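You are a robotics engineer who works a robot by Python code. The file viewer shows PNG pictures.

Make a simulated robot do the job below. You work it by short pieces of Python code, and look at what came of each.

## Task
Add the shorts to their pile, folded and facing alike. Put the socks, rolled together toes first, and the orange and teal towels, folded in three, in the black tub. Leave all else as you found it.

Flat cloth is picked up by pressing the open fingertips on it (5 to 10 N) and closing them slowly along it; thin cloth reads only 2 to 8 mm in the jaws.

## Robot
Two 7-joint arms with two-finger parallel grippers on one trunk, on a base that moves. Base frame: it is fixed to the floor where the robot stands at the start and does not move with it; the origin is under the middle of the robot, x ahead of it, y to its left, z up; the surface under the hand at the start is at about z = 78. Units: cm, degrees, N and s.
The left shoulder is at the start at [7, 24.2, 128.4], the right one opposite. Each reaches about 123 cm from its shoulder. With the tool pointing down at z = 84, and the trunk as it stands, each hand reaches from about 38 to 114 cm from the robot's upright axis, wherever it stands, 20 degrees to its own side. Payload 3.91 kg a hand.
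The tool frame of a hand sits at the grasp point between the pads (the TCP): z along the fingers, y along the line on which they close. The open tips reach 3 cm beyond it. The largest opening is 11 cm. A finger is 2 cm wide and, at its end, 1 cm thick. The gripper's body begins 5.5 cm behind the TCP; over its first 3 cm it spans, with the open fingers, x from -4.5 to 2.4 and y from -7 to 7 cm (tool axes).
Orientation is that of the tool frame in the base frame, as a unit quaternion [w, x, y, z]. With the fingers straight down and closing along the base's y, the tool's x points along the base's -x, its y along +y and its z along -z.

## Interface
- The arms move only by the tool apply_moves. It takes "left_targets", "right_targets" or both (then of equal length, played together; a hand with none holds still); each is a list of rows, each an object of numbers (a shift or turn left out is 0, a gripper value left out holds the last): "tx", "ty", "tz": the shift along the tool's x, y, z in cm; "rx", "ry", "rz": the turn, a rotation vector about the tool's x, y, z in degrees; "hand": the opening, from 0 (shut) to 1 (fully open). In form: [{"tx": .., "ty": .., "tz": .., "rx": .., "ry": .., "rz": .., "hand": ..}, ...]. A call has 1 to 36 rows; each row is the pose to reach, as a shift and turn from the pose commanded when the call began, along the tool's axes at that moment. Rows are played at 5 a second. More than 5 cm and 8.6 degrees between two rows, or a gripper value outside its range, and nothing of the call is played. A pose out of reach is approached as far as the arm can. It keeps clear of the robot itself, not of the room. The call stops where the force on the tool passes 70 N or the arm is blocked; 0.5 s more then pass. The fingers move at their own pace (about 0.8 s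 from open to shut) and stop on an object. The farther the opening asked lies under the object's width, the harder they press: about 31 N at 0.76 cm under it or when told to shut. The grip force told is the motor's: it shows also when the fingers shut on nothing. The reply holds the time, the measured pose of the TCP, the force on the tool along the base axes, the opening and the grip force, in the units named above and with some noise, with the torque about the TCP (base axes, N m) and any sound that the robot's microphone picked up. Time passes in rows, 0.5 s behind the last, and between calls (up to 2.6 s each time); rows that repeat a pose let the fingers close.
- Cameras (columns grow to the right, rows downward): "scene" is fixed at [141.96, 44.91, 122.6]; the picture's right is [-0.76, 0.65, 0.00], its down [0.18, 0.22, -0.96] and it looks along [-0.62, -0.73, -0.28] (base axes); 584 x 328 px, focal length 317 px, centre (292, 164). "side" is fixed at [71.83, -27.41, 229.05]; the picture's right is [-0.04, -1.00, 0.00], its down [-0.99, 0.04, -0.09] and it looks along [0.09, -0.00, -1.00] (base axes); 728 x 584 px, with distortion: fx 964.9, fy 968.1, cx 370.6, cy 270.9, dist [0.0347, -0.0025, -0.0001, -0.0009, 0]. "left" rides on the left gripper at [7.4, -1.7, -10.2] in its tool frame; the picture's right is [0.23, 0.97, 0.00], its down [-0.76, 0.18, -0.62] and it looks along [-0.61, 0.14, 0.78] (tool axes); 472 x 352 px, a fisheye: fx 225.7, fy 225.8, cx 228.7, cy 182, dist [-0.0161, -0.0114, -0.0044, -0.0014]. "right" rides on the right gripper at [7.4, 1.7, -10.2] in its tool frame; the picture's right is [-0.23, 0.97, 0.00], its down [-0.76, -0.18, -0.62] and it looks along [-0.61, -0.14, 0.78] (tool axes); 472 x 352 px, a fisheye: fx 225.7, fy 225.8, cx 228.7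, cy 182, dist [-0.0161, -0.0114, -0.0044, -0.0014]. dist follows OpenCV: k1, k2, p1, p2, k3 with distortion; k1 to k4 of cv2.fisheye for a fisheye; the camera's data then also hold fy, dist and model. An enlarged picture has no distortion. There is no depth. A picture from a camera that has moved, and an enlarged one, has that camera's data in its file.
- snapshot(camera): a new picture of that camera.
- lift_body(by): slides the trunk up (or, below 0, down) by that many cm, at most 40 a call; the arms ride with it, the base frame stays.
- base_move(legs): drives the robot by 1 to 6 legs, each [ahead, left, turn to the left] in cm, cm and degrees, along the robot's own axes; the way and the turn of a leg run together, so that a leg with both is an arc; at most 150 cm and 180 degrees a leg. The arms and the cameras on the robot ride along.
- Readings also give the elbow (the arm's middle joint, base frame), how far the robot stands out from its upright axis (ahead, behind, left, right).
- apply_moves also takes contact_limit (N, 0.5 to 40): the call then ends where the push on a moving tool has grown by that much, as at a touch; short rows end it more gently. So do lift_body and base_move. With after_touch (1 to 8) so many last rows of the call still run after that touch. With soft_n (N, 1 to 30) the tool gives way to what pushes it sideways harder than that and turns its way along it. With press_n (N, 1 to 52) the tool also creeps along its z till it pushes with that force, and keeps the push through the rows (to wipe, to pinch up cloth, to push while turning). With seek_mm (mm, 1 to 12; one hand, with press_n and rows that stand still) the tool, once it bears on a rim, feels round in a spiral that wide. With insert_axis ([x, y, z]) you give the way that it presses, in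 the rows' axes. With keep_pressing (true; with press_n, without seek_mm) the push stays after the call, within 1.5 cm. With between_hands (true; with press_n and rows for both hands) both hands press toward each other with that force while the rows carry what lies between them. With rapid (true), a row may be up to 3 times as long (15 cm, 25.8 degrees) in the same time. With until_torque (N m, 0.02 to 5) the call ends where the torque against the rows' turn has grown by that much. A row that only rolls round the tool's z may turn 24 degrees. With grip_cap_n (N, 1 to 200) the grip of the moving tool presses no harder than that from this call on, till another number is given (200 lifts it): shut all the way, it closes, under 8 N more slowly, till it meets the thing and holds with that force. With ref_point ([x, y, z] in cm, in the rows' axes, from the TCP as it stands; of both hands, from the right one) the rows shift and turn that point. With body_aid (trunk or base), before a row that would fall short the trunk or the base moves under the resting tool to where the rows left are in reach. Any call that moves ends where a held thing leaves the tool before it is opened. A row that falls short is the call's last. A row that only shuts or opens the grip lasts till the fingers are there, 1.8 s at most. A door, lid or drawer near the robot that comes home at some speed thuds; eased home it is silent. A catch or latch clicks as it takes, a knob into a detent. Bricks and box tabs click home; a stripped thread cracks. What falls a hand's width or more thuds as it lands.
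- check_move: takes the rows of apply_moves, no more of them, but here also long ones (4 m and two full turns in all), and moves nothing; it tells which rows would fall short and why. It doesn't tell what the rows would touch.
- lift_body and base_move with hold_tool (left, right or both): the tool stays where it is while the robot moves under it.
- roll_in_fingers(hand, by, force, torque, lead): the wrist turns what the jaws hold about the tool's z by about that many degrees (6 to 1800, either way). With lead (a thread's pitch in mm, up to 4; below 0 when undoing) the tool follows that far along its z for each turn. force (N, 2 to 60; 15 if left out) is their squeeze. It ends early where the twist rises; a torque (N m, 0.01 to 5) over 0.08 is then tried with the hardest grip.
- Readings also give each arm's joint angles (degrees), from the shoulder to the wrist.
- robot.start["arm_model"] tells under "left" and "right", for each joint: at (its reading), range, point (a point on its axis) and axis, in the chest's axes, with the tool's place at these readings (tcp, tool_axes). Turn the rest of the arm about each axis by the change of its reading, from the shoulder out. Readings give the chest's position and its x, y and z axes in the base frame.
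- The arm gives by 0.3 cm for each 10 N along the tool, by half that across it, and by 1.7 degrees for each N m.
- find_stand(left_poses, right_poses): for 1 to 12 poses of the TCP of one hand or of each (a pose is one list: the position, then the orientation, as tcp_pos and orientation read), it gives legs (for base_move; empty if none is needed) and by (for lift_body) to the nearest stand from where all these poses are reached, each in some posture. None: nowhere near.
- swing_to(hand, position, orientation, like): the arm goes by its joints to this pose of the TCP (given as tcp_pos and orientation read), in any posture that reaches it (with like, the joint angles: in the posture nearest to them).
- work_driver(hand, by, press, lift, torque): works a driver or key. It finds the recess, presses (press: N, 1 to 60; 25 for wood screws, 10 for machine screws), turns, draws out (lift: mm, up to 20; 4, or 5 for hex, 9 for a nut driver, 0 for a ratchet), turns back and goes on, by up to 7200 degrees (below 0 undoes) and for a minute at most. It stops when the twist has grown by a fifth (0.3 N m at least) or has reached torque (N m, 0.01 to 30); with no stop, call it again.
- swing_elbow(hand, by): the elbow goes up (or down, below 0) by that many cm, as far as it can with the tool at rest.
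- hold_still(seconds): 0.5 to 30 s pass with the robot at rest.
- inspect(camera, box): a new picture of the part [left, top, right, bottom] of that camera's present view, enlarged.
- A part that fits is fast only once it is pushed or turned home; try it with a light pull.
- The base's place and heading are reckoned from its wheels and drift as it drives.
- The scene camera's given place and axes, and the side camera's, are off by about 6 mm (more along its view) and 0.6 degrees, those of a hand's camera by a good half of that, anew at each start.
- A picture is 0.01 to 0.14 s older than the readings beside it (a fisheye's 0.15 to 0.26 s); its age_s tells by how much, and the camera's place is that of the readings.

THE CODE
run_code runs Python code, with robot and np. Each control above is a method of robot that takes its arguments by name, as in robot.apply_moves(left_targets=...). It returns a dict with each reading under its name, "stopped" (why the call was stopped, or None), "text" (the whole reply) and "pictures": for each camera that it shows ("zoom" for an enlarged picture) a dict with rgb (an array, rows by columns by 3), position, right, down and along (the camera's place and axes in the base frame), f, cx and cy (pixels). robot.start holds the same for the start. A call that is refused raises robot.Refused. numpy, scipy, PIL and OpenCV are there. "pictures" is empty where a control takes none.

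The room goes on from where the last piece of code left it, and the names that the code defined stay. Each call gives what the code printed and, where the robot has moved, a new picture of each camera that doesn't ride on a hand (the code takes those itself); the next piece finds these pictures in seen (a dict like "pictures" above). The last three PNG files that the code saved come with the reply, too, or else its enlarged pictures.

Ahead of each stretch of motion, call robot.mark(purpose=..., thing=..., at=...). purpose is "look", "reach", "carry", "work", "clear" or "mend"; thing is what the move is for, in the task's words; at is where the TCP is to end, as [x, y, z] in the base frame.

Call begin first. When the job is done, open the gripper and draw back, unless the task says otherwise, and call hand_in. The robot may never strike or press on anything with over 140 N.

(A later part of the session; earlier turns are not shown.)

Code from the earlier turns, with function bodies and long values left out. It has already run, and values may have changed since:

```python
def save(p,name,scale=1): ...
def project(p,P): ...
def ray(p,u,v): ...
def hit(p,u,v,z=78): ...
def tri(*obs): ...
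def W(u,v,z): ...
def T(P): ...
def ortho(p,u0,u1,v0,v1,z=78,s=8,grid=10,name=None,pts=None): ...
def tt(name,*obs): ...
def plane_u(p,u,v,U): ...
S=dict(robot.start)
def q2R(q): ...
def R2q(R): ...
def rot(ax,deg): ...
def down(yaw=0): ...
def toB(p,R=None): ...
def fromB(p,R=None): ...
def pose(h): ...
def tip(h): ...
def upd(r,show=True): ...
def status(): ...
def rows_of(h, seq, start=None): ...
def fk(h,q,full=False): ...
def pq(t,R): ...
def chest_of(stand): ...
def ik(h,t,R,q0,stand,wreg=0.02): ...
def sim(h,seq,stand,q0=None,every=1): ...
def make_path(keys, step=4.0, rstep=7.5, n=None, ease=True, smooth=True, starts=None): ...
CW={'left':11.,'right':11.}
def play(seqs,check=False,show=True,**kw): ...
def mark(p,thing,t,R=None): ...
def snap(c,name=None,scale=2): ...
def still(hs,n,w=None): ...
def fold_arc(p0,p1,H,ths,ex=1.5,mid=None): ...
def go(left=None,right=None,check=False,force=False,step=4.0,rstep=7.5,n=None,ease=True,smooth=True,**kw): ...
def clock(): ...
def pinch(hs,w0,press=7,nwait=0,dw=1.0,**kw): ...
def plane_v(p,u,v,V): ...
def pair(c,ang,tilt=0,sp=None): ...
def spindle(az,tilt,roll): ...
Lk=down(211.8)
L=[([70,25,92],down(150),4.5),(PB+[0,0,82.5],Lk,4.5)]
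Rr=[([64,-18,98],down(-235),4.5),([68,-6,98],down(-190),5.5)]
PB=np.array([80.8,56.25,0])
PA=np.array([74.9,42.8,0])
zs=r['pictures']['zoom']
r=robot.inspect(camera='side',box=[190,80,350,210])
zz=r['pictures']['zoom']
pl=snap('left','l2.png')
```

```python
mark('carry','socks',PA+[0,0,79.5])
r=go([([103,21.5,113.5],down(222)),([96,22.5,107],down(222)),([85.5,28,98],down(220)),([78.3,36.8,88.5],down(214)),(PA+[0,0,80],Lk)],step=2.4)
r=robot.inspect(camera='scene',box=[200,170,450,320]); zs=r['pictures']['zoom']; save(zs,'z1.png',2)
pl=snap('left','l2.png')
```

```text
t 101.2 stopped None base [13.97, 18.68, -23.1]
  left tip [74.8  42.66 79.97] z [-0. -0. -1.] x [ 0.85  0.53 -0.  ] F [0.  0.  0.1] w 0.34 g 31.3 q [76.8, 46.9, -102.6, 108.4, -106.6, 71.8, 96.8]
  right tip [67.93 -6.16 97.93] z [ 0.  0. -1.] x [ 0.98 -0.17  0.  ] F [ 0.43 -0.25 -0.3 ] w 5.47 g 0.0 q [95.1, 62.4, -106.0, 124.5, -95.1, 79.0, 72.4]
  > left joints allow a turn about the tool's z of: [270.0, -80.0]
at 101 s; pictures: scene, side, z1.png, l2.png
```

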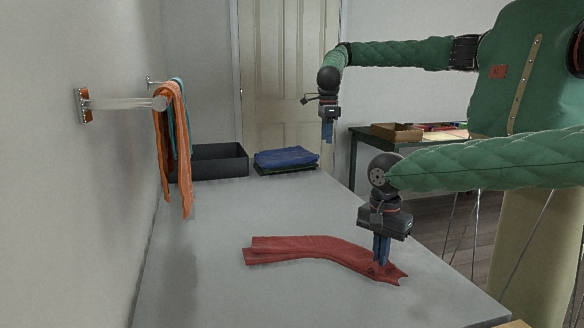

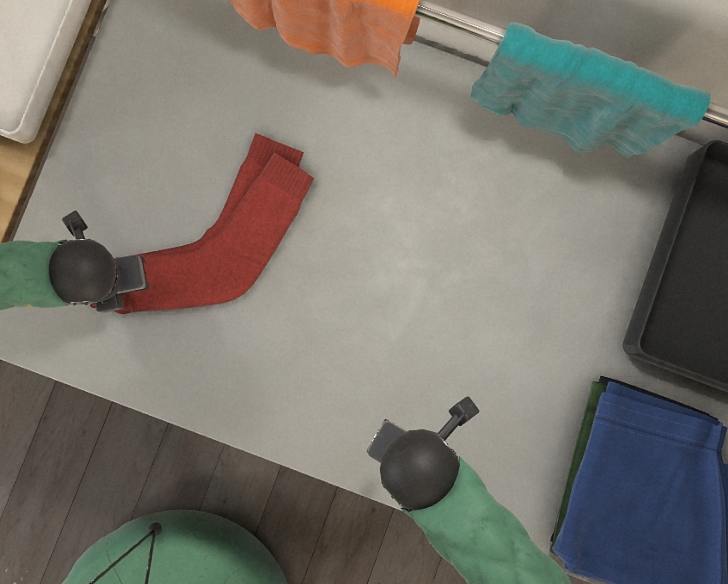

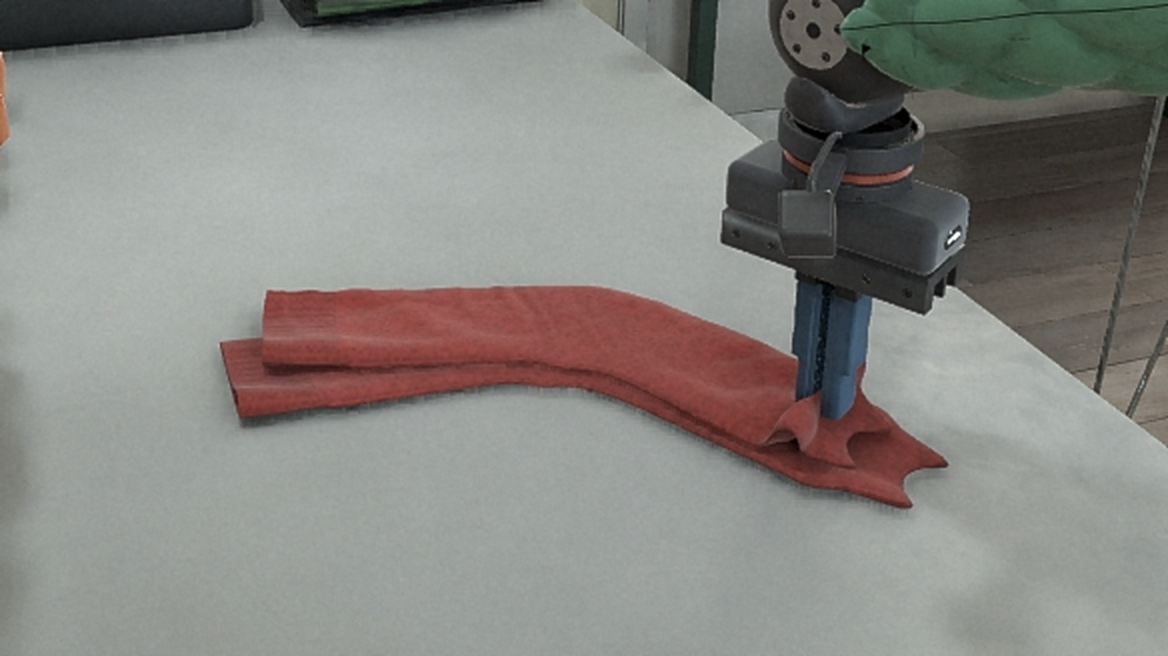

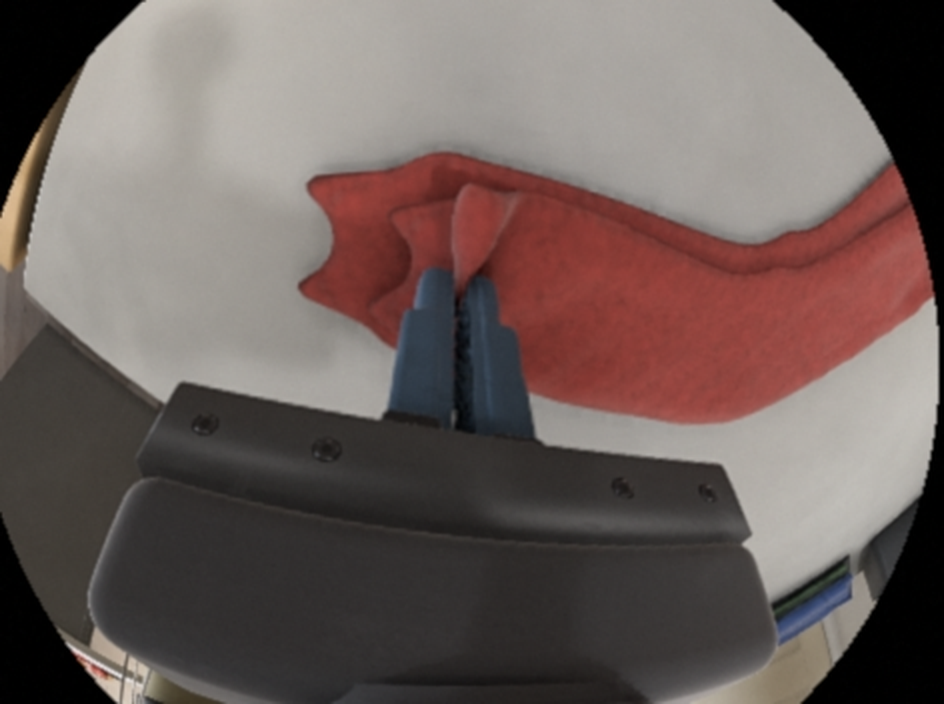

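```python
ins=np.array([np.cos(np.radians(31.8)),np.sin(np.radians(31.8)),0])
P2=PA+0.6*ins
mark('reach','socks',P2+[0,0,78.5])
r=go([(P2+[0,0,79.1],Lk)],n=2)
r=go([(P2+[0,0,79.1],Lk,4.8)],n=2)
r=upd(robot.apply_moves(**still(['left'],5),press_n=8))
pl=snap('left','l.png')
r=robot.inspect(camera='scene',box=[300,220,440,300]); zs=r['pictures']['zoom']; save(zs,'z1.png',2)
```

```text
t 102.0 stopped None base [13.97, 18.68, -23.1]
  left tip [75.42 43.12 79.12] z [-0. -0. -1.] x [ 0.85  0.53 -0.  ] F [-0.03  0.32  0.1 ] w 0.34 g 30.9 q [76.3, 46.7, -102.6, 107.1, -106.7, 71.2, 95.8]
  right tip [67.94 -6.15 97.92] z [ 0.  0. -1.] x [ 0.98 -0.17  0.  ] F [ 0.57 -0.3  -0.3 ] w 5.47 g 0.0 q [95.1, 62.4, -106.0, 124.5, -95.1, 79.0, 72.4]
  > left joints allow a turn about the tool's z of: [270.0, -80.0]
t 102.8 stopped None base [13.98, 18.68, -23.1]
  left tip [75.35 43.18 79.1 ] z [ 0.    0.01 -1.  ] x [0.85 0.53 0.  ] F [-0.17  0.14 -0.3 ] w 4.79 g 0.1 q [76.4, 46.6, -102.7, 107.2, -107.0, 71.6, 96.2]
  right tip [67.93 -6.15 97.93] z [ 0.  0. -1.] x [ 0.98 -0.17  0.  ] F [ 0.61 -0.39 -0.3 ] w 5.47 g 0.1 q [95.1, 62.4, -106.0, 124.5, -95.1, 79.0, 72.4]
  > left joints allow a turn about the tool's z of: [270.0, -80.0]
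t 104.0 stopped None base [13.97, 18.68, -23.1]
  left tip [75.41 43.1  78.38] z [ 0.  0. -1.] x [0.85 0.53 0.01] F [-1.36  1.37  9.1 ] w 4.75 g 0.0 q [75.7, 46.3, -102.7, 106.6, -107.5, 71.1, 96.1]
  right tip [67.89 -6.15 97.95] z [ 0.  0. -1.] x [ 0.98 -0.17  0.  ] F [ 0.47 -0.34 -0.3 ] w 5.47 g 0.0 q [95.0, 62.4, -106.0, 124.4, -95.1, 78.9, 72.4]
  > left joints allow a turn about the tool's z of: [270.0, -80.0]
at 104 s; pictures: scene, side, l.png, z1.png
```

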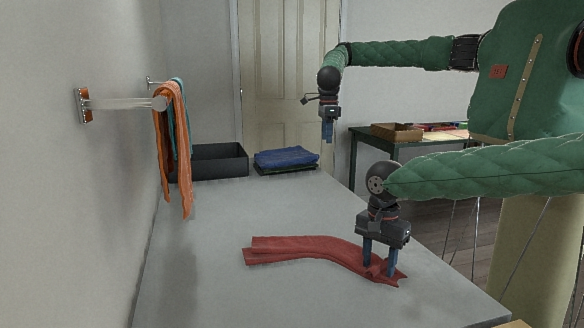

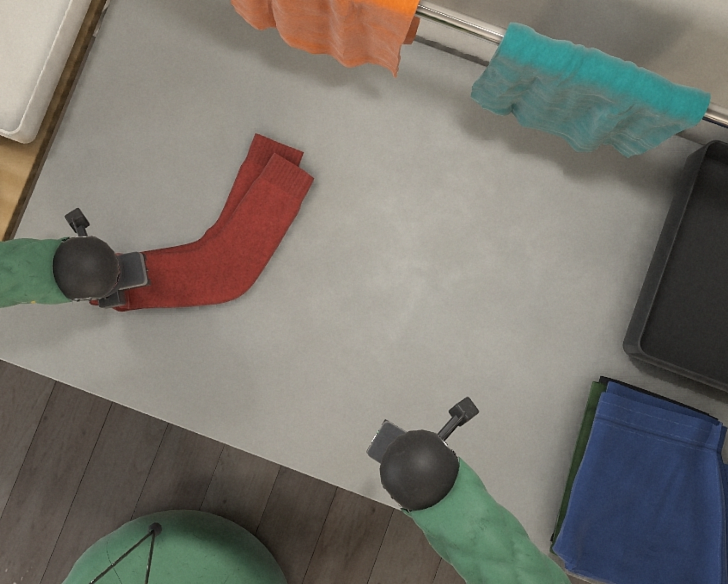

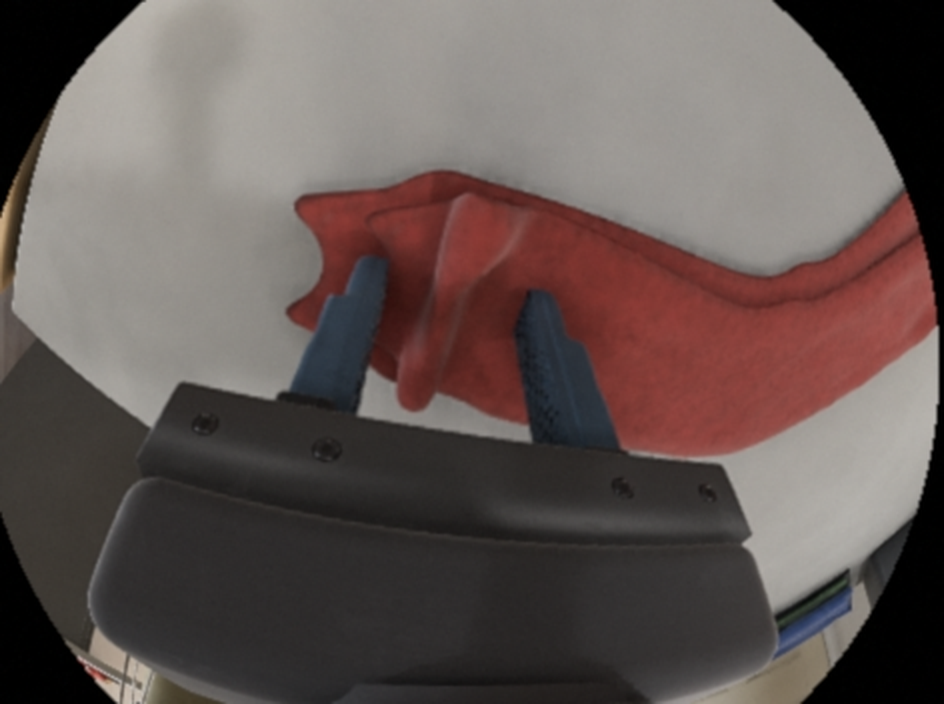

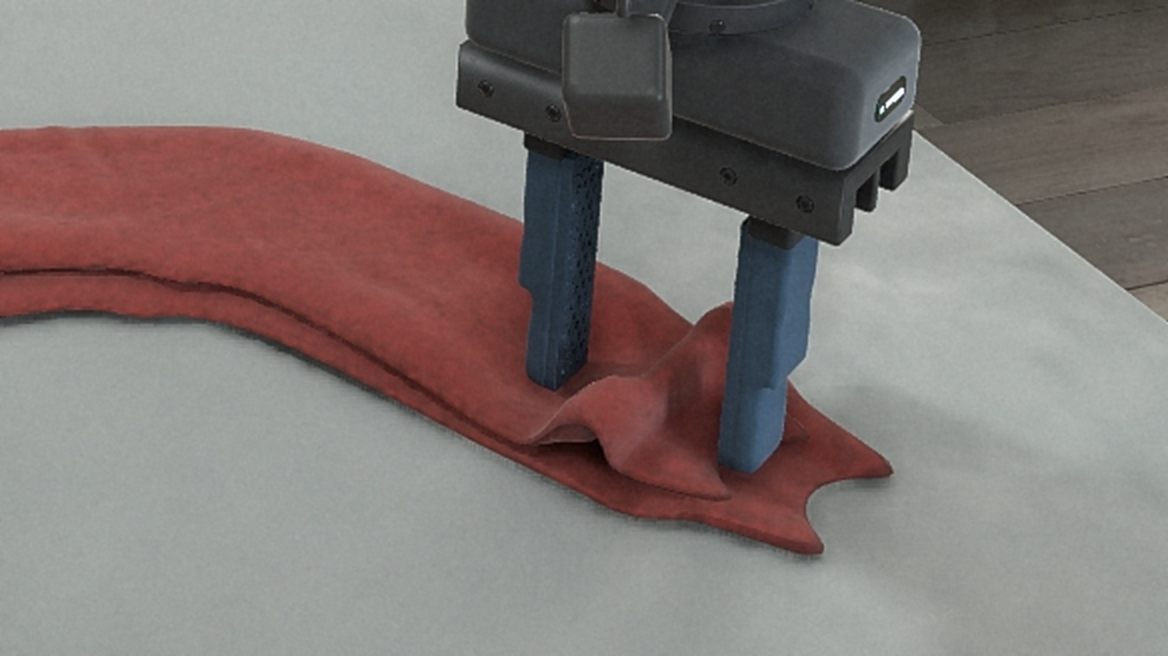

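```python
r=pinch(['left'],4.8,press=8,dw=0.9)
pl=snap('left','l.png')
r=robot.inspect(camera='scene',box=[300,220,440,300]); zs=r['pictures']['zoom']; save(zs,'z1.png',2)
st=(5.4,22.7,0.3,128.3)
for tp,az,tl in (([84,30,117],75,0),([84,30,117],80,10),([80,26,117],80,0),([84,24,117],85,0)):
    q,ep,er,el=ik('right',tp,spindle(az,tl,0),[100,35,-100,105,-90,15,-160],st); q,ep,er,el=ik('right',tp,spindle(az,tl,0),q,st)
    print('R',tp,az,tl,np.round(q),round(ep,1),round(er,1),np.round(el))
    for roll in (0,180):
      q,ep,er,el=ik('left',np.array(tp)+[0,-5,-25],spindle(az-180,0,roll),[85,35,-90,105,-30,35,0],st); q,ep,er,el=ik('left',np.array(tp)+[0,-5,-25],spindle(az-180,0,roll),q,st)
      print('   L',roll,np.round(q),round(ep,1),round(er,1),np.round(el))
```

```text
t 107.0 stopped None base [13.98, 18.68, -23.1]
  left tip [75.43 43.09 78.38] z [ 0.  0. -1.] x [0.85 0.52 0.  ] F [ 0.98 -0.01  7.9 ] w 0.65 g 18.6 q [75.7, 46.4, -102.6, 106.6, -107.4, 71.2, 95.7]
  right tip [67.92 -6.15 97.94] z [ 0.  0. -1.] x [ 0.98 -0.17  0.  ] F [ 0.55 -0.52 -0.3 ] w 5.47 g 0.0 q [95.1, 62.4, -106.0, 124.4, -95.1, 78.9, 72.4]
  > left joints allow a turn about the tool's z of: [270.0, -80.0]
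R [84, 30, 117] 75 0 [  95.   41. -109.  108. -117.  -18. -155.] 0.0 0.0 [ 56. -34. 131.]
   L 0 [  73.   36. -102.   79.    4.   62.   62.] 0.0 0.0 [ 56.  76. 114.]
   L 180 [ 50.  34. -65.  79. -29.  66. -97.] 0.0 0.0 [49. 75. 99.]
R [84, 30, 117] 80 10 [ 111.   35. -126.  107. -124.  -23. -140.] 0.0 0.0 [ 57. -30. 143.]
   L 0 [  72.   38. -102.   82.    5.   56.   60.] 0.0 0.0 [ 55.  78. 113.]
   L 180 [ 48.  36. -63.  82. -30.  60. -96.] 0.0 0.0 [48. 76. 99.]
R [80, 26, 117] 80 0 [ 102.   44. -117.  112. -124.  -25. -148.] 0.0 0.0 [ 54. -37. 135.]
   L 0 [  72.   38. -102.   88.    6.   50.   58.] 0.0 0.0 [ 55.  78. 113.]
   L 180 [ 46.  35. -63.  88. -33.  55. -94.] 0.0 0.0 [47. 76. 97.]
R [84, 24, 117] 85 0 [ 107.   41. -125.  104. -132.  -37. -137.] 0.0 0.0 [ 55. -34. 139.]
   L 0 [  70.   36. -100.   85.    8.   46.   58.] 0.0 0.0 [ 56.  76. 112.]
   L 180 [ 46.  32. -62.  85. -34.  51. -93.] 0.0 0.0 [48. 73. 96.]
at 107 s; pictures: scene, side, l.png, z1.png
```

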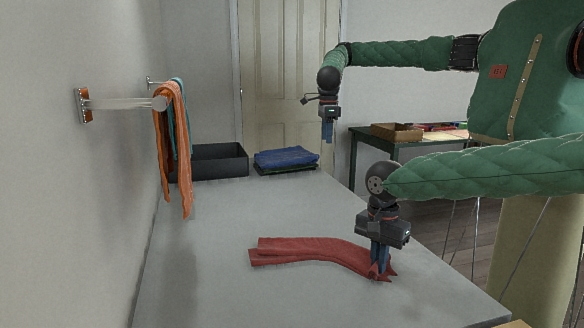

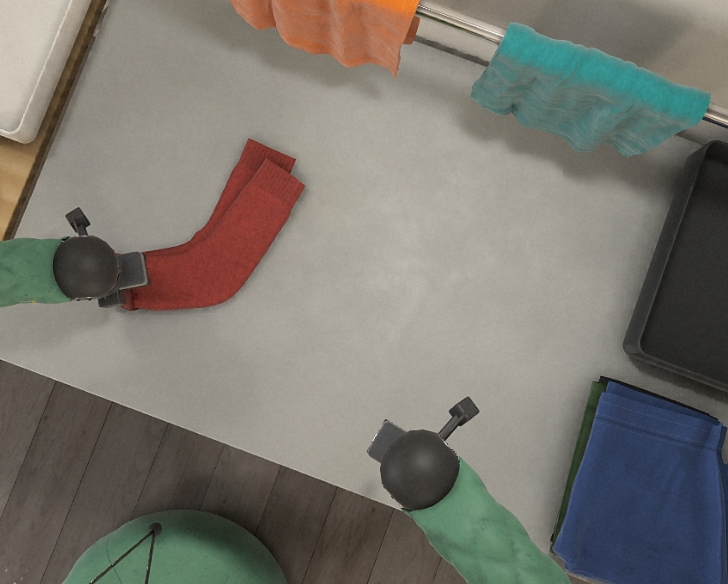

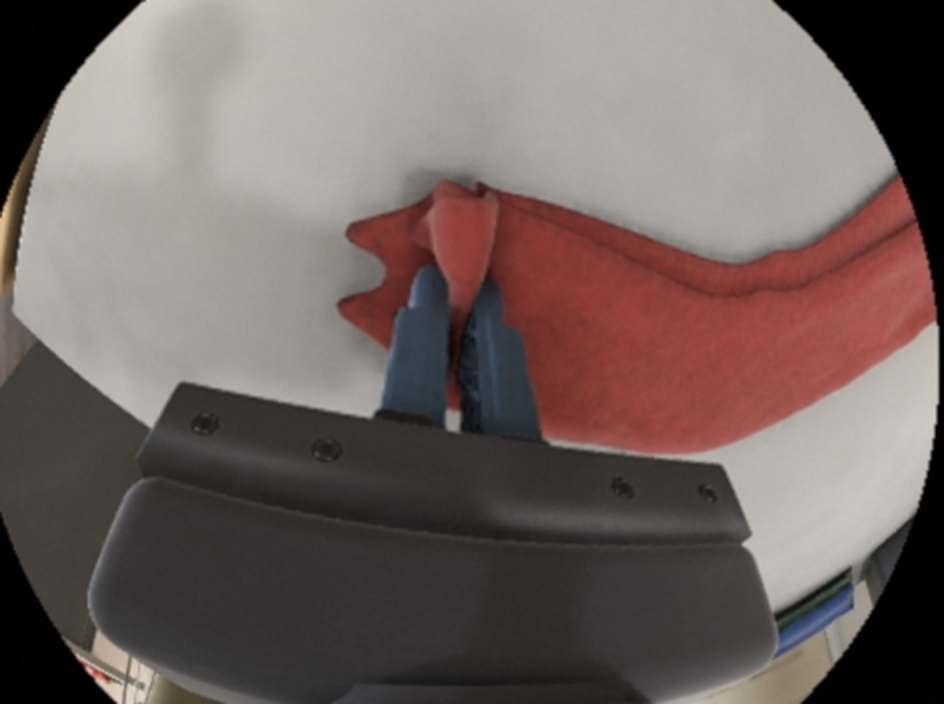

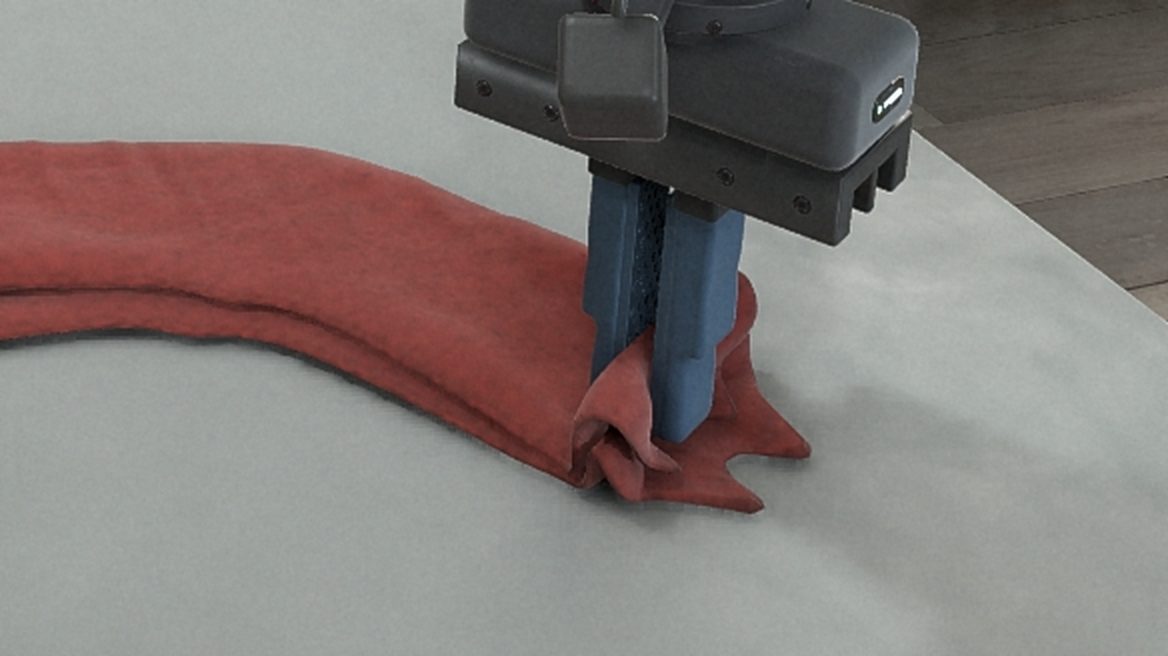

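```python
AZ=70; TL=5; H=np.array([84,32,121.]); Rsp=spindle(AZ,TL,0); av=Rsp[:,2]
pre=H-8*av
qg,ep,er,el=ik('right',pre,Rsp,[98,45,-108,115,-105,5,-163],st); qg,ep,er,el=ik('right',pre,Rsp,qg,st); print(qg,ep,er,el)
def fkT(h,q,stand):
    c,C=chest_of(stand); p,R=fk(h,q); R=C@R; return c+C@p+3*R[:,2],R
q0=np.array(S['right_joint angles']); 
Rr=[]
for f in (0.2,0.4,0.6,0.8):
    t,R=fkT('right',q0+(qg-q0)*f,st); Rr.append((tip('right')+(pre-tip('right'))*np.array([f,f**1.3,f**0.8]),R,5.5))
Rr.append((pre,Rsp,5.5))
Lh=rot(Rsp[:,1],0)@down(AZ)
Lh=np.stack([-av,np.cross(Rsp[:,0],-av),Rsp[:,0]],1)   # fingers along the spindle's x (down), camera toward the instep
print(np.linalg.det(Lh),Lh)
hl=H-1.3*Rsp[:,0]
L=[([77.5,40.5,91],down(205)),([82,36,106],down(185)),([84,34,118],down(150)),([84,33,122],down(110)),(hl,Lh)]
go(L,Rr,check=True,rstep=8)
```

```text
[  99.24   49.01 -106.38  116.66 -114.28   -7.02 -155.15] 0.003983704660726579 0.01744963693017858 [ 51.25 -39.71 133.4 ]
0.9999999999999999 [[-0.34 -0.94 -0.03]
 [-0.94  0.34 -0.08]
 [ 0.09  0.   -1.  ]]
rows 35 every row is in reach
at 107 s; pictures: scene, side
```

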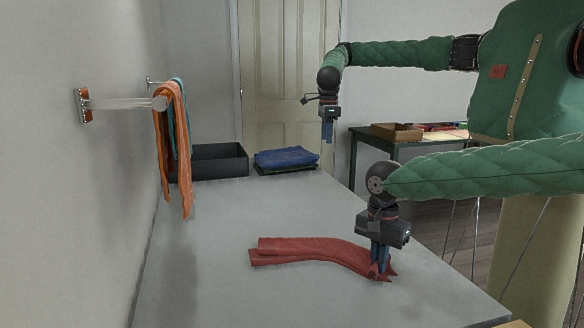

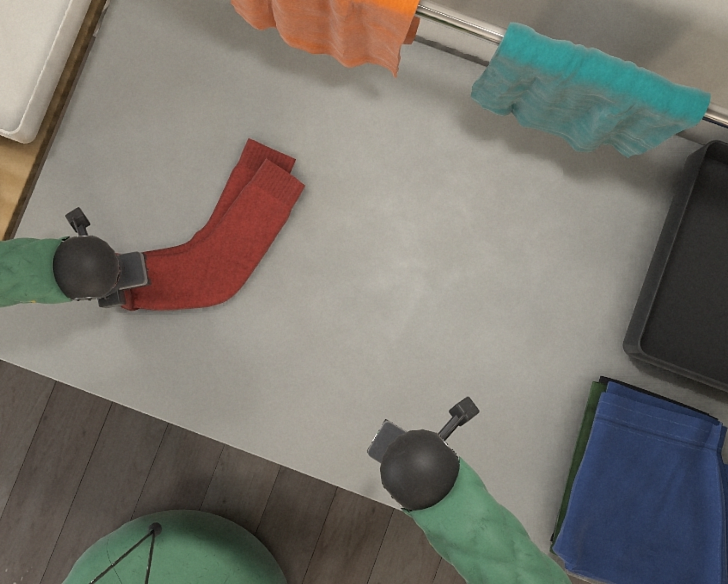

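```python
mark('carry','socks',hl,Lh)
r=go(L,Rr,rstep=8)
r=robot.inspect(camera='scene',box=[200,30,460,260]); zs=r['pictures']['zoom']; save(zs,'z1.png',2)
pl=snap('left','l.png'); pr=snap('right','r.png')
```

```text
t 115.3 stopped None base [13.98, 18.68, -23.1]
  left tip [ 84.2   32.17 121.91] z [-0.04 -0.08 -1.  ] x [-0.33 -0.94  0.09] F [-0.18 -0.08 -0.1 ] w 0.61 g 17.5 q [96.8, 35.9, -82.1, 97.9, -79.4, 97.5, -46.3]
  right tip [ 81.26  24.64 121.6 ] z [ 0.34  0.94 -0.09] x [-0.03 -0.08 -1.  ] F [ 0.33 -0.51 -0.3 ] w 5.47 g 0.1 q [94.0, 49.7, -100.0, 117.5, -131.3, -3.2, -140.5]
  > left joints allow a turn about the tool's z of: [120.0, -220.0]
  > right joints allow a turn about the tool's z of: [340.0, -60.0]
at 116 s; pictures: scene, side, z1.png, l.png, r.png
```

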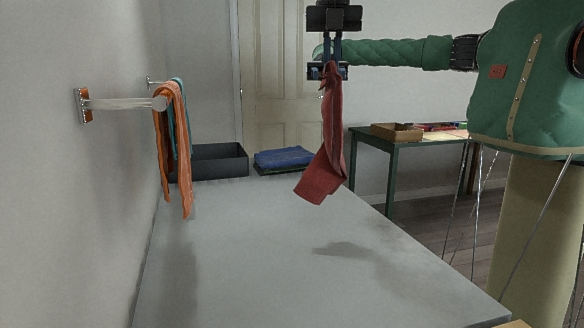

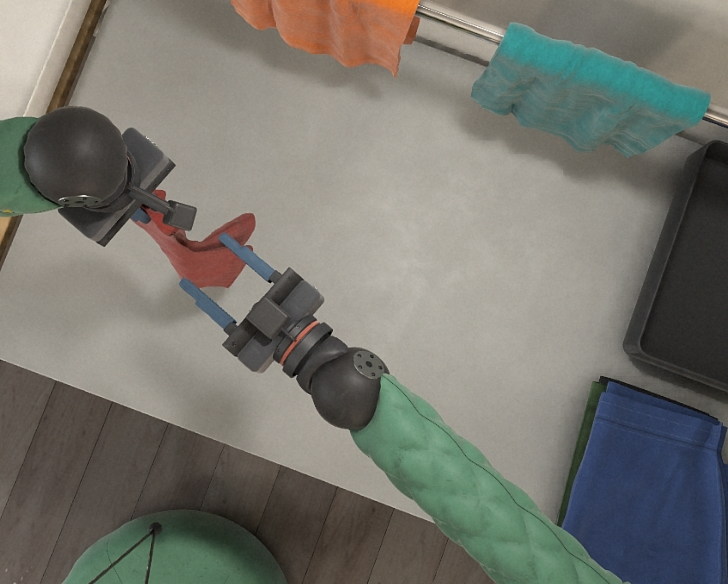

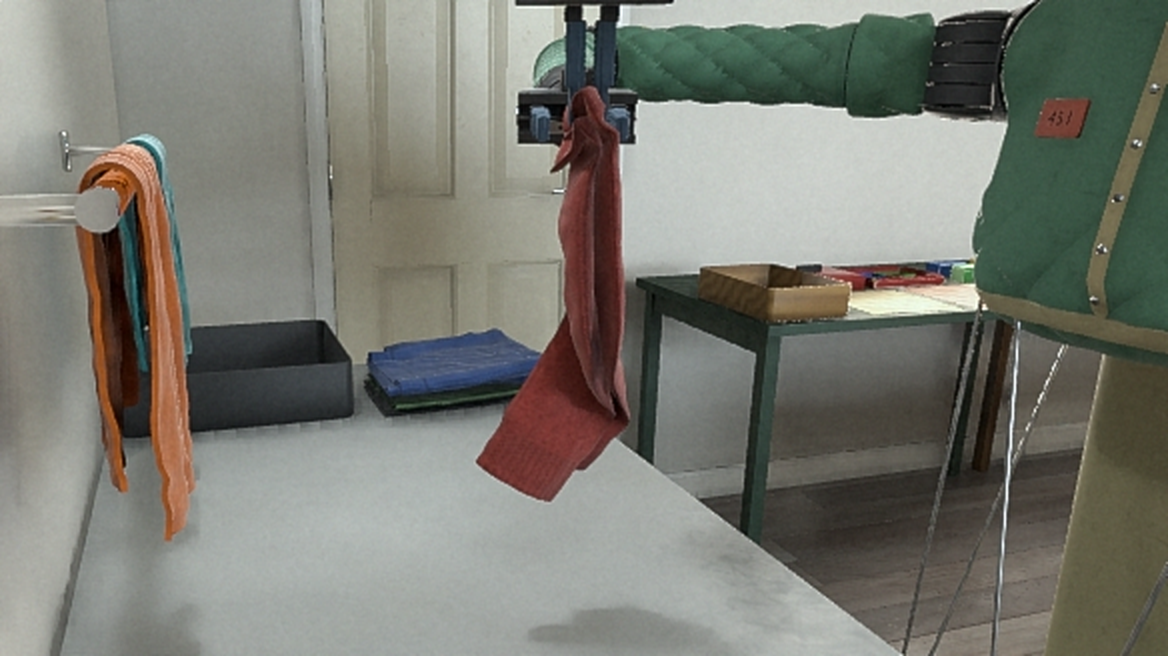

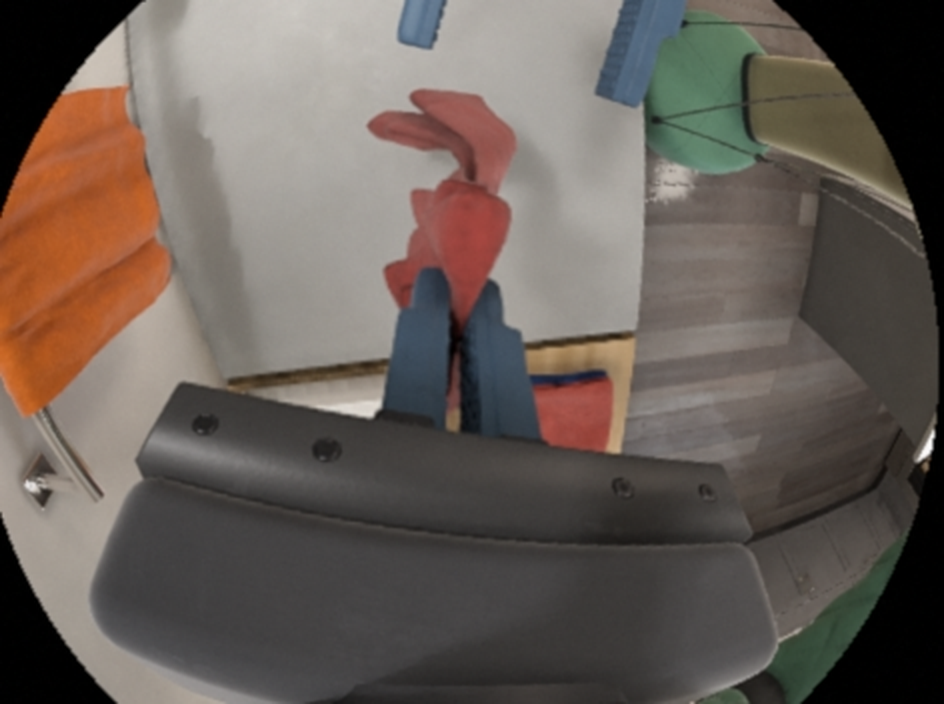

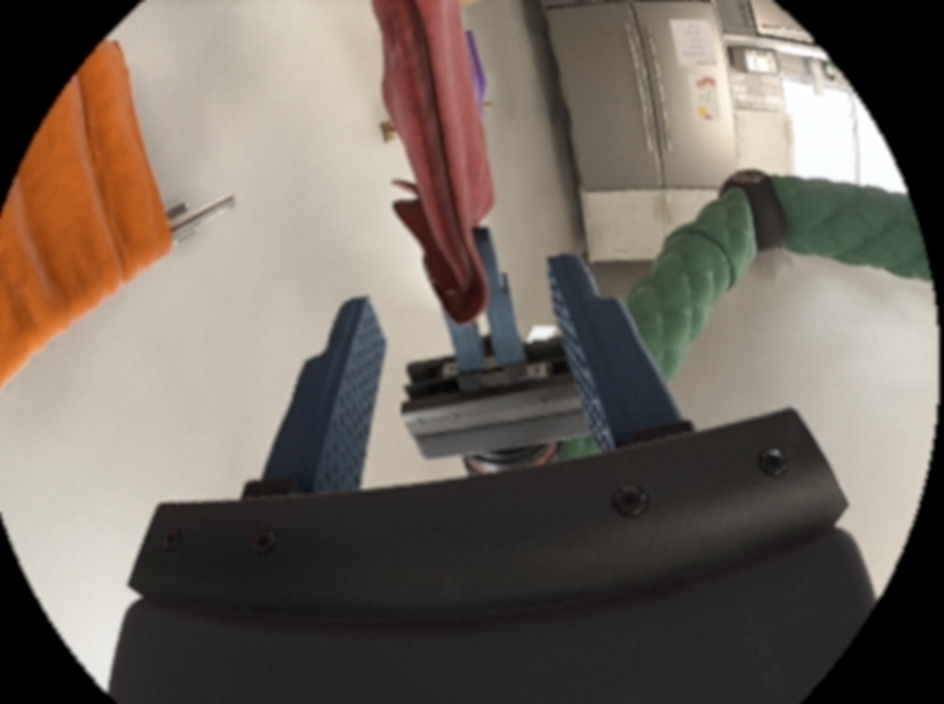

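```python
r=robot.snapshot(camera='left'); upd(r) if 'left_tcp_pos' in r else None
H=tip('left')+1.35*Rsp[:,0]
mark('reach','socks',H+2.2*av,Rsp)
r=go(right=[(H-5*av,Rsp),(H+2.2*av,Rsp)],step=2.2)
pl=snap('left','l.png'); pr=snap('right','r.png')
r=robot.inspect(camera='scene',box=[290,40,380,110]); zs=r['pictures']['zoom']; save(zs,'z1.png',2)
```

```text
t 118.2 stopped None base [13.97, 18.68, -23.1]
  left tip [ 84.17  32.25 121.93] z [-0.03 -0.08 -1.  ] x [-0.33 -0.94  0.09] F [-0.08  0.18 -0.1 ] w 0.61 g 17.7 q [96.8, 36.0, -82.1, 98.0, -79.4, 97.5, -46.2]
  right tip [ 84.93  34.15 120.41] z [ 0.34  0.94 -0.09] x [-0.03 -0.08 -1.  ] F [ 0.47 -0.34 -0.7 ] w 5.47 g 0.0 q [86.4, 39.0, -91.7, 110.3, -132.6, 2.7, -142.0]
  > right joints allow a turn about the tool's z of: [360.0, -60.0]
at 118 s; pictures: scene, side, l.png, r.png, z1.png
```

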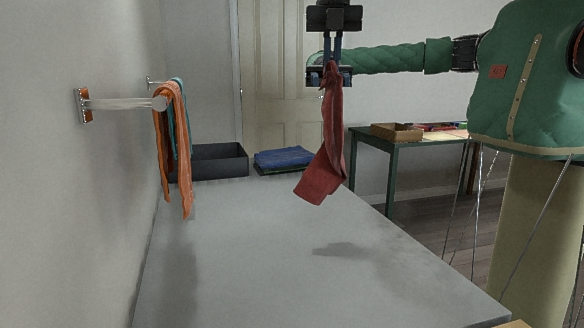

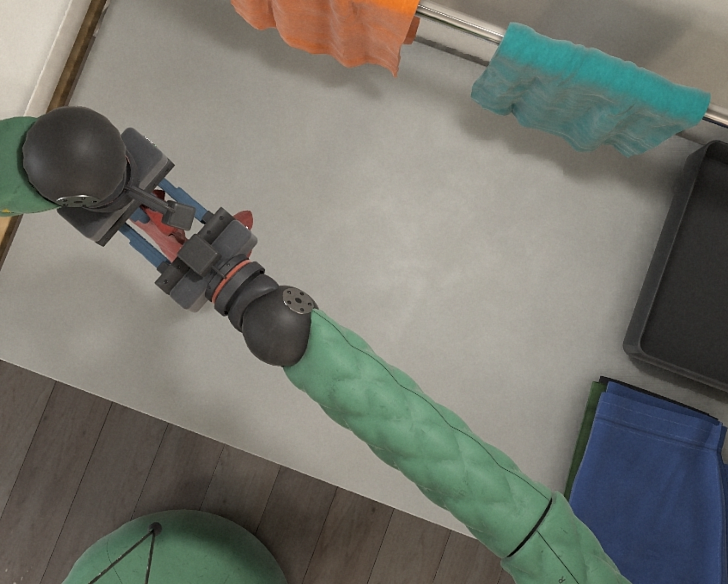

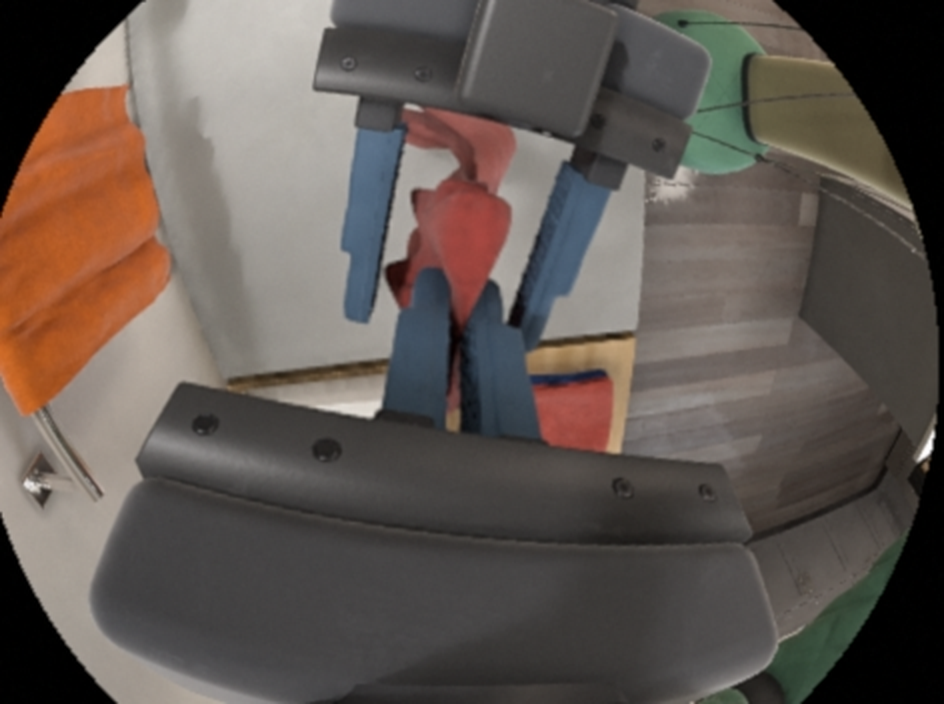

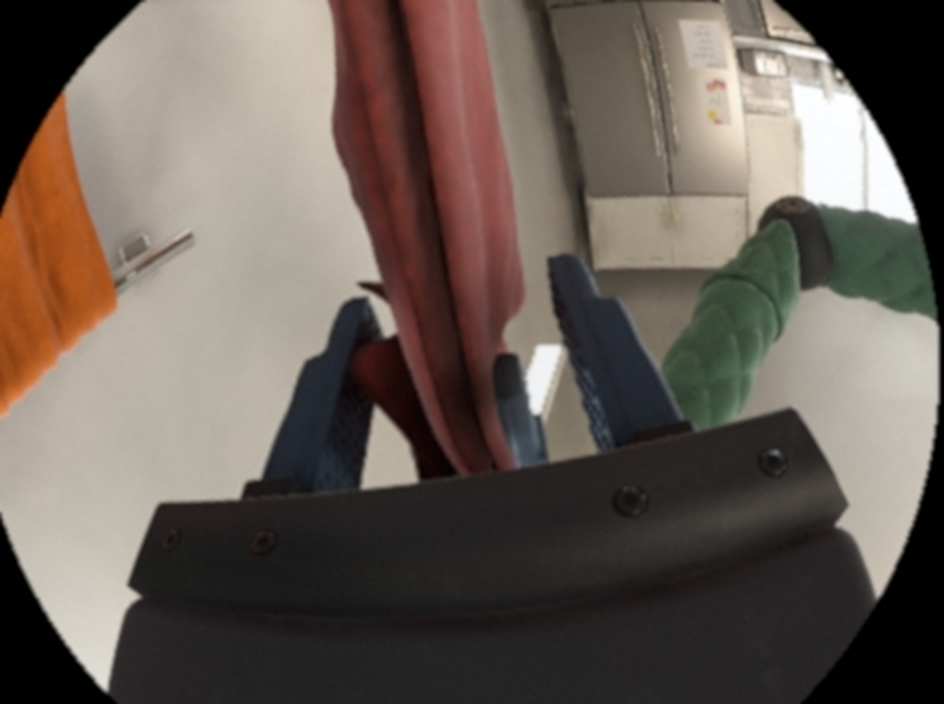

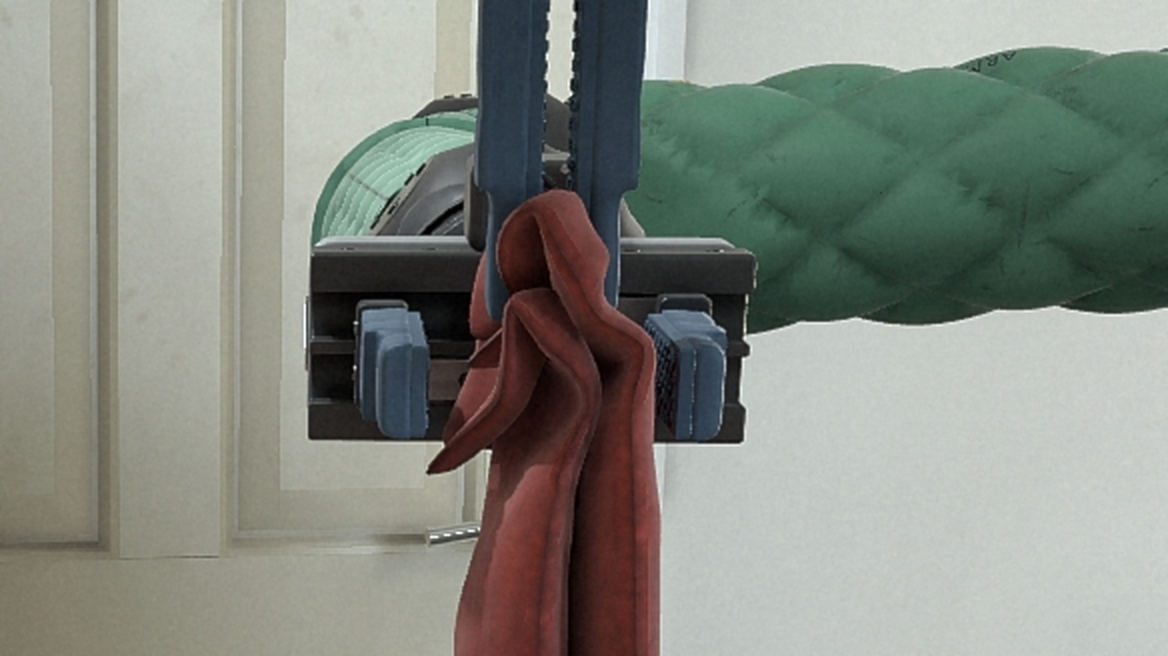

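```python
r=upd(robot.apply_moves(right_targets=[{'hand':0.25},{'hand':0.0}])); CW['right']=0
pl=snap('left','l.png')
r=robot.inspect(camera='scene',box=[290,40,380,110]); save(r['pictures']['zoom'],'z1.png',2)
r=robot.inspect(camera='scene',box=[250,100,400,220]); zs=r['pictures']['zoom']; save(zs,'z2.png',2)
```

```text
t 129.1 stopped None base [13.98, 18.68, -23.1]
  left tip [ 84.16  32.24 121.94] z [-0.04 -0.08 -1.  ] x [-0.34 -0.94  0.09] F [-1.39 -0.06  0.9 ] w 0.65 g 18.4 q [96.8, 36.0, -82.1, 98.0, -79.4, 97.6, -46.2]
  right tip [ 84.91  34.1  120.36] z [ 0.34  0.94 -0.09] x [-0.03 -0.08 -1.  ] F [ 1.58  0.14 -0.4 ] w 0.87 g 3.2 q [86.5, 39.1, -91.9, 110.4, -132.5, 2.7, -142.0]
  > right joints allow a turn about the tool's z of: [360.0, -60.0]
at 129 s; pictures: scene, side, l.png, z1.png, z2.png
```

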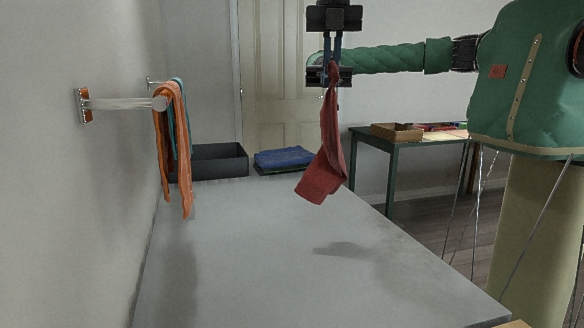

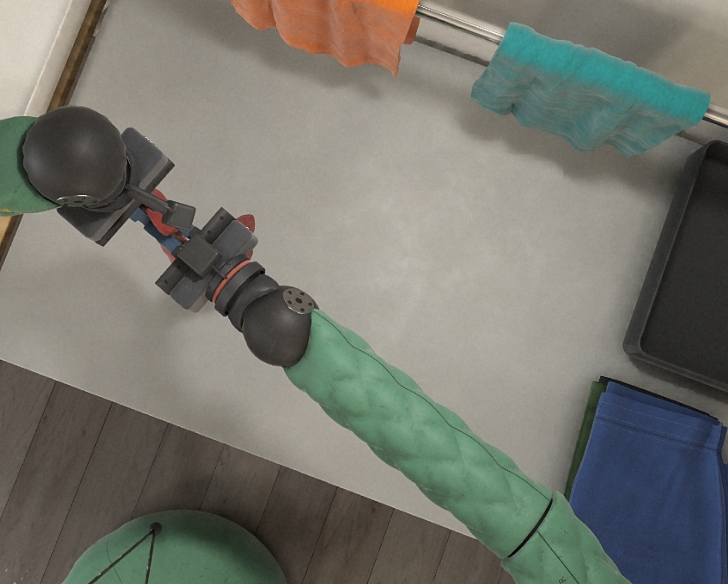

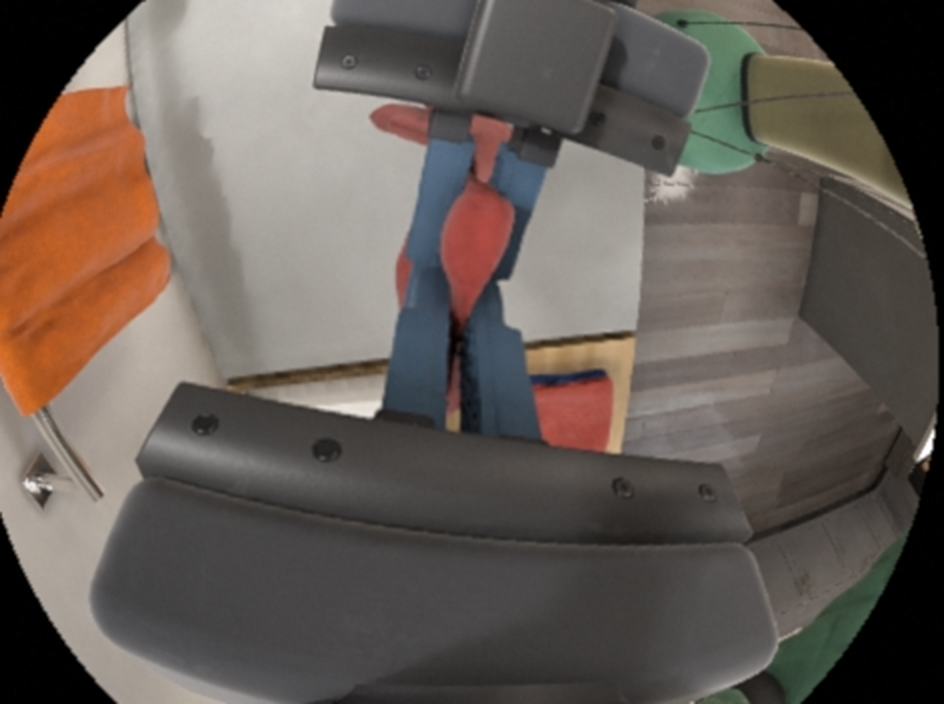

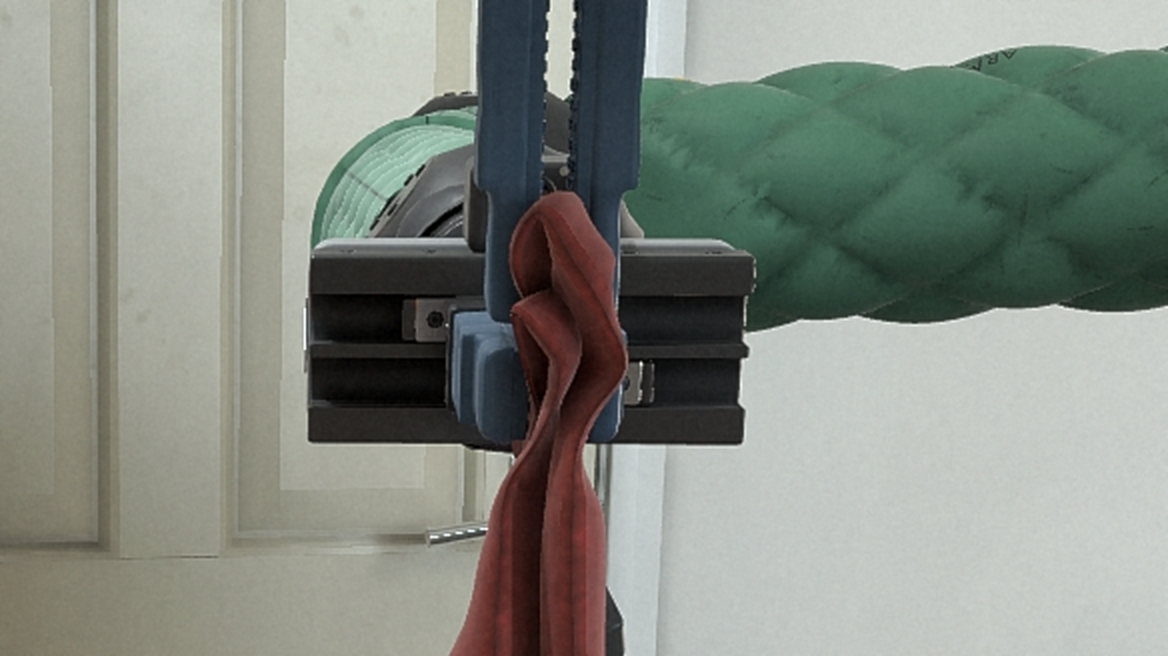

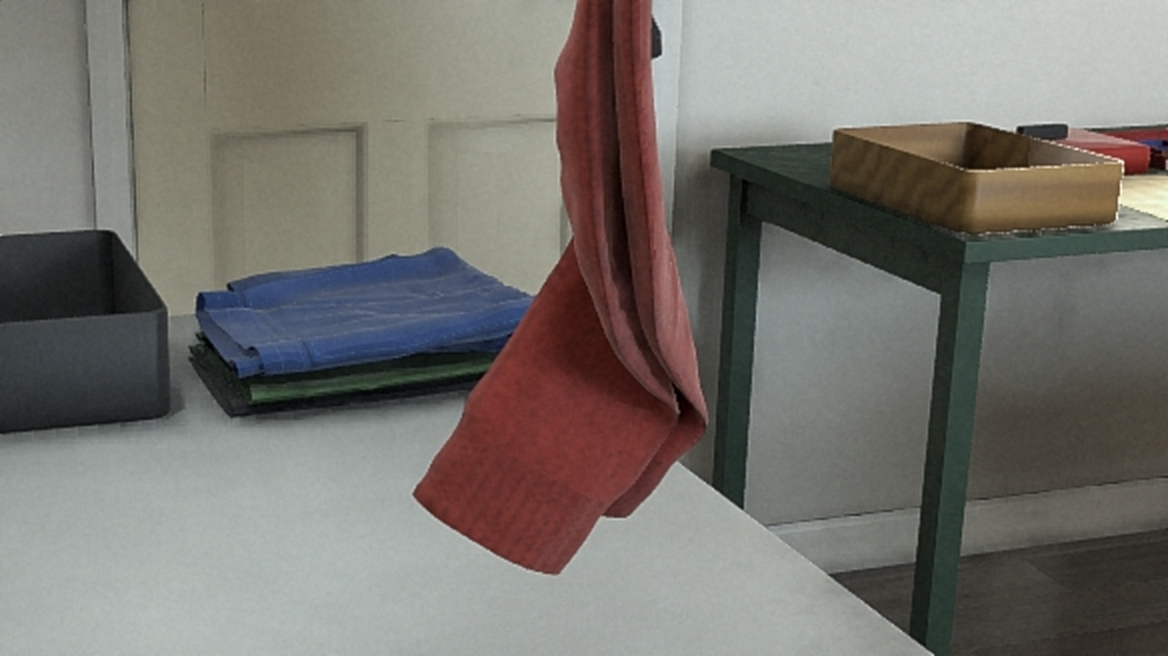

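```python
X,e=tri((zs,414/2,493/2),(pl,372/2,118/2)); cA=T(X); print('A instep corner',cA,e)
o,w=ray(zs,556/2,573/2)
ts=np.arange(50,120,0.05); P=o+ts[:,None]*w; d=np.abs(np.linalg.norm(P-X,axis=1)-8.3); 
for i in range(1,len(ts)-1):
    if d[i]<=d[i-1] and d[i]<d[i+1]: print('heel corner cand',T(P[i]),d[i])
mark('clear','socks',tip('left')+[2,8,6])
Ln=pose('left')[1]; t0=tip('left')
r=go([(t0+[0,0,0.3],Ln,3.0)],n=2)
r=go([(t0+[0,0.5,4.5],Ln,3.5),(t0+[1,10,5],rot(Rsp[:,1],12)@Ln,5)],step=3)
print(S['right_gripper_force'])
pl=snap('left','l.png'); pr=snap('right','r.png')
r=robot.inspect(camera='scene',box=[250,40,420,220]); zs=r['pictures']['zoom']; save(zs,'z2.png',2)
```

```text
A instep corner [90.52 26.43 93.87] [0.0, 0.0]
heel corner cand [86.24 33.38 92.28] 0.007435937807651172
heel corner cand [83.63 26.97 89.25] 0.010280999658837331
t 130.3 stopped None base [13.98, 18.68, -23.1]
  left tip [ 84.13  32.26 122.26] z [-0.03 -0.08 -1.  ] x [-0.34 -0.94  0.09] F [0.1  0.26 0.1 ] w 3.04 g 0.0 q [97.0, 36.1, -81.9, 98.2, -79.5, 97.5, -46.2]
  right tip [ 84.91  34.11 120.43] z [ 0.34  0.94 -0.09] x [-0.03 -0.08 -1.  ] F [ 0.21 -0.24 -0.6 ] w 0.65 g 27.0 q [86.7, 39.0, -92.0, 110.4, -132.4, 2.6, -141.9]
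  > left joints allow a turn about the tool's z of: [120.0, -220.0]
t 132.9 stopped None base [13.98, 18.68, -23.1]
  left tip [ 85.18  42.21 126.89] z [-0.11 -0.27 -0.96] x [-0.32 -0.9   0.29] F [-0.39  0.16  0.3 ] w 4.86 g 0.2 q [95.8, 44.7, -76.4, 94.2, -70.0, 98.3, -56.1]
  right tip [ 84.92  34.22 120.4 ] z [ 0.34  0.94 -0.09] x [-0.03 -0.09 -1.  ] F [ 0.39 -0.16 -0.8 ] w 0.65 g 27.9 q [86.8, 39.0, -92.1, 110.3, -132.3, 2.6, -141.8]
  > left joints allow a turn about the tool's z of: [110.0, -250.0]
27.9
at 133 s; pictures: scene, side, l.png, r.png, z2.png
```

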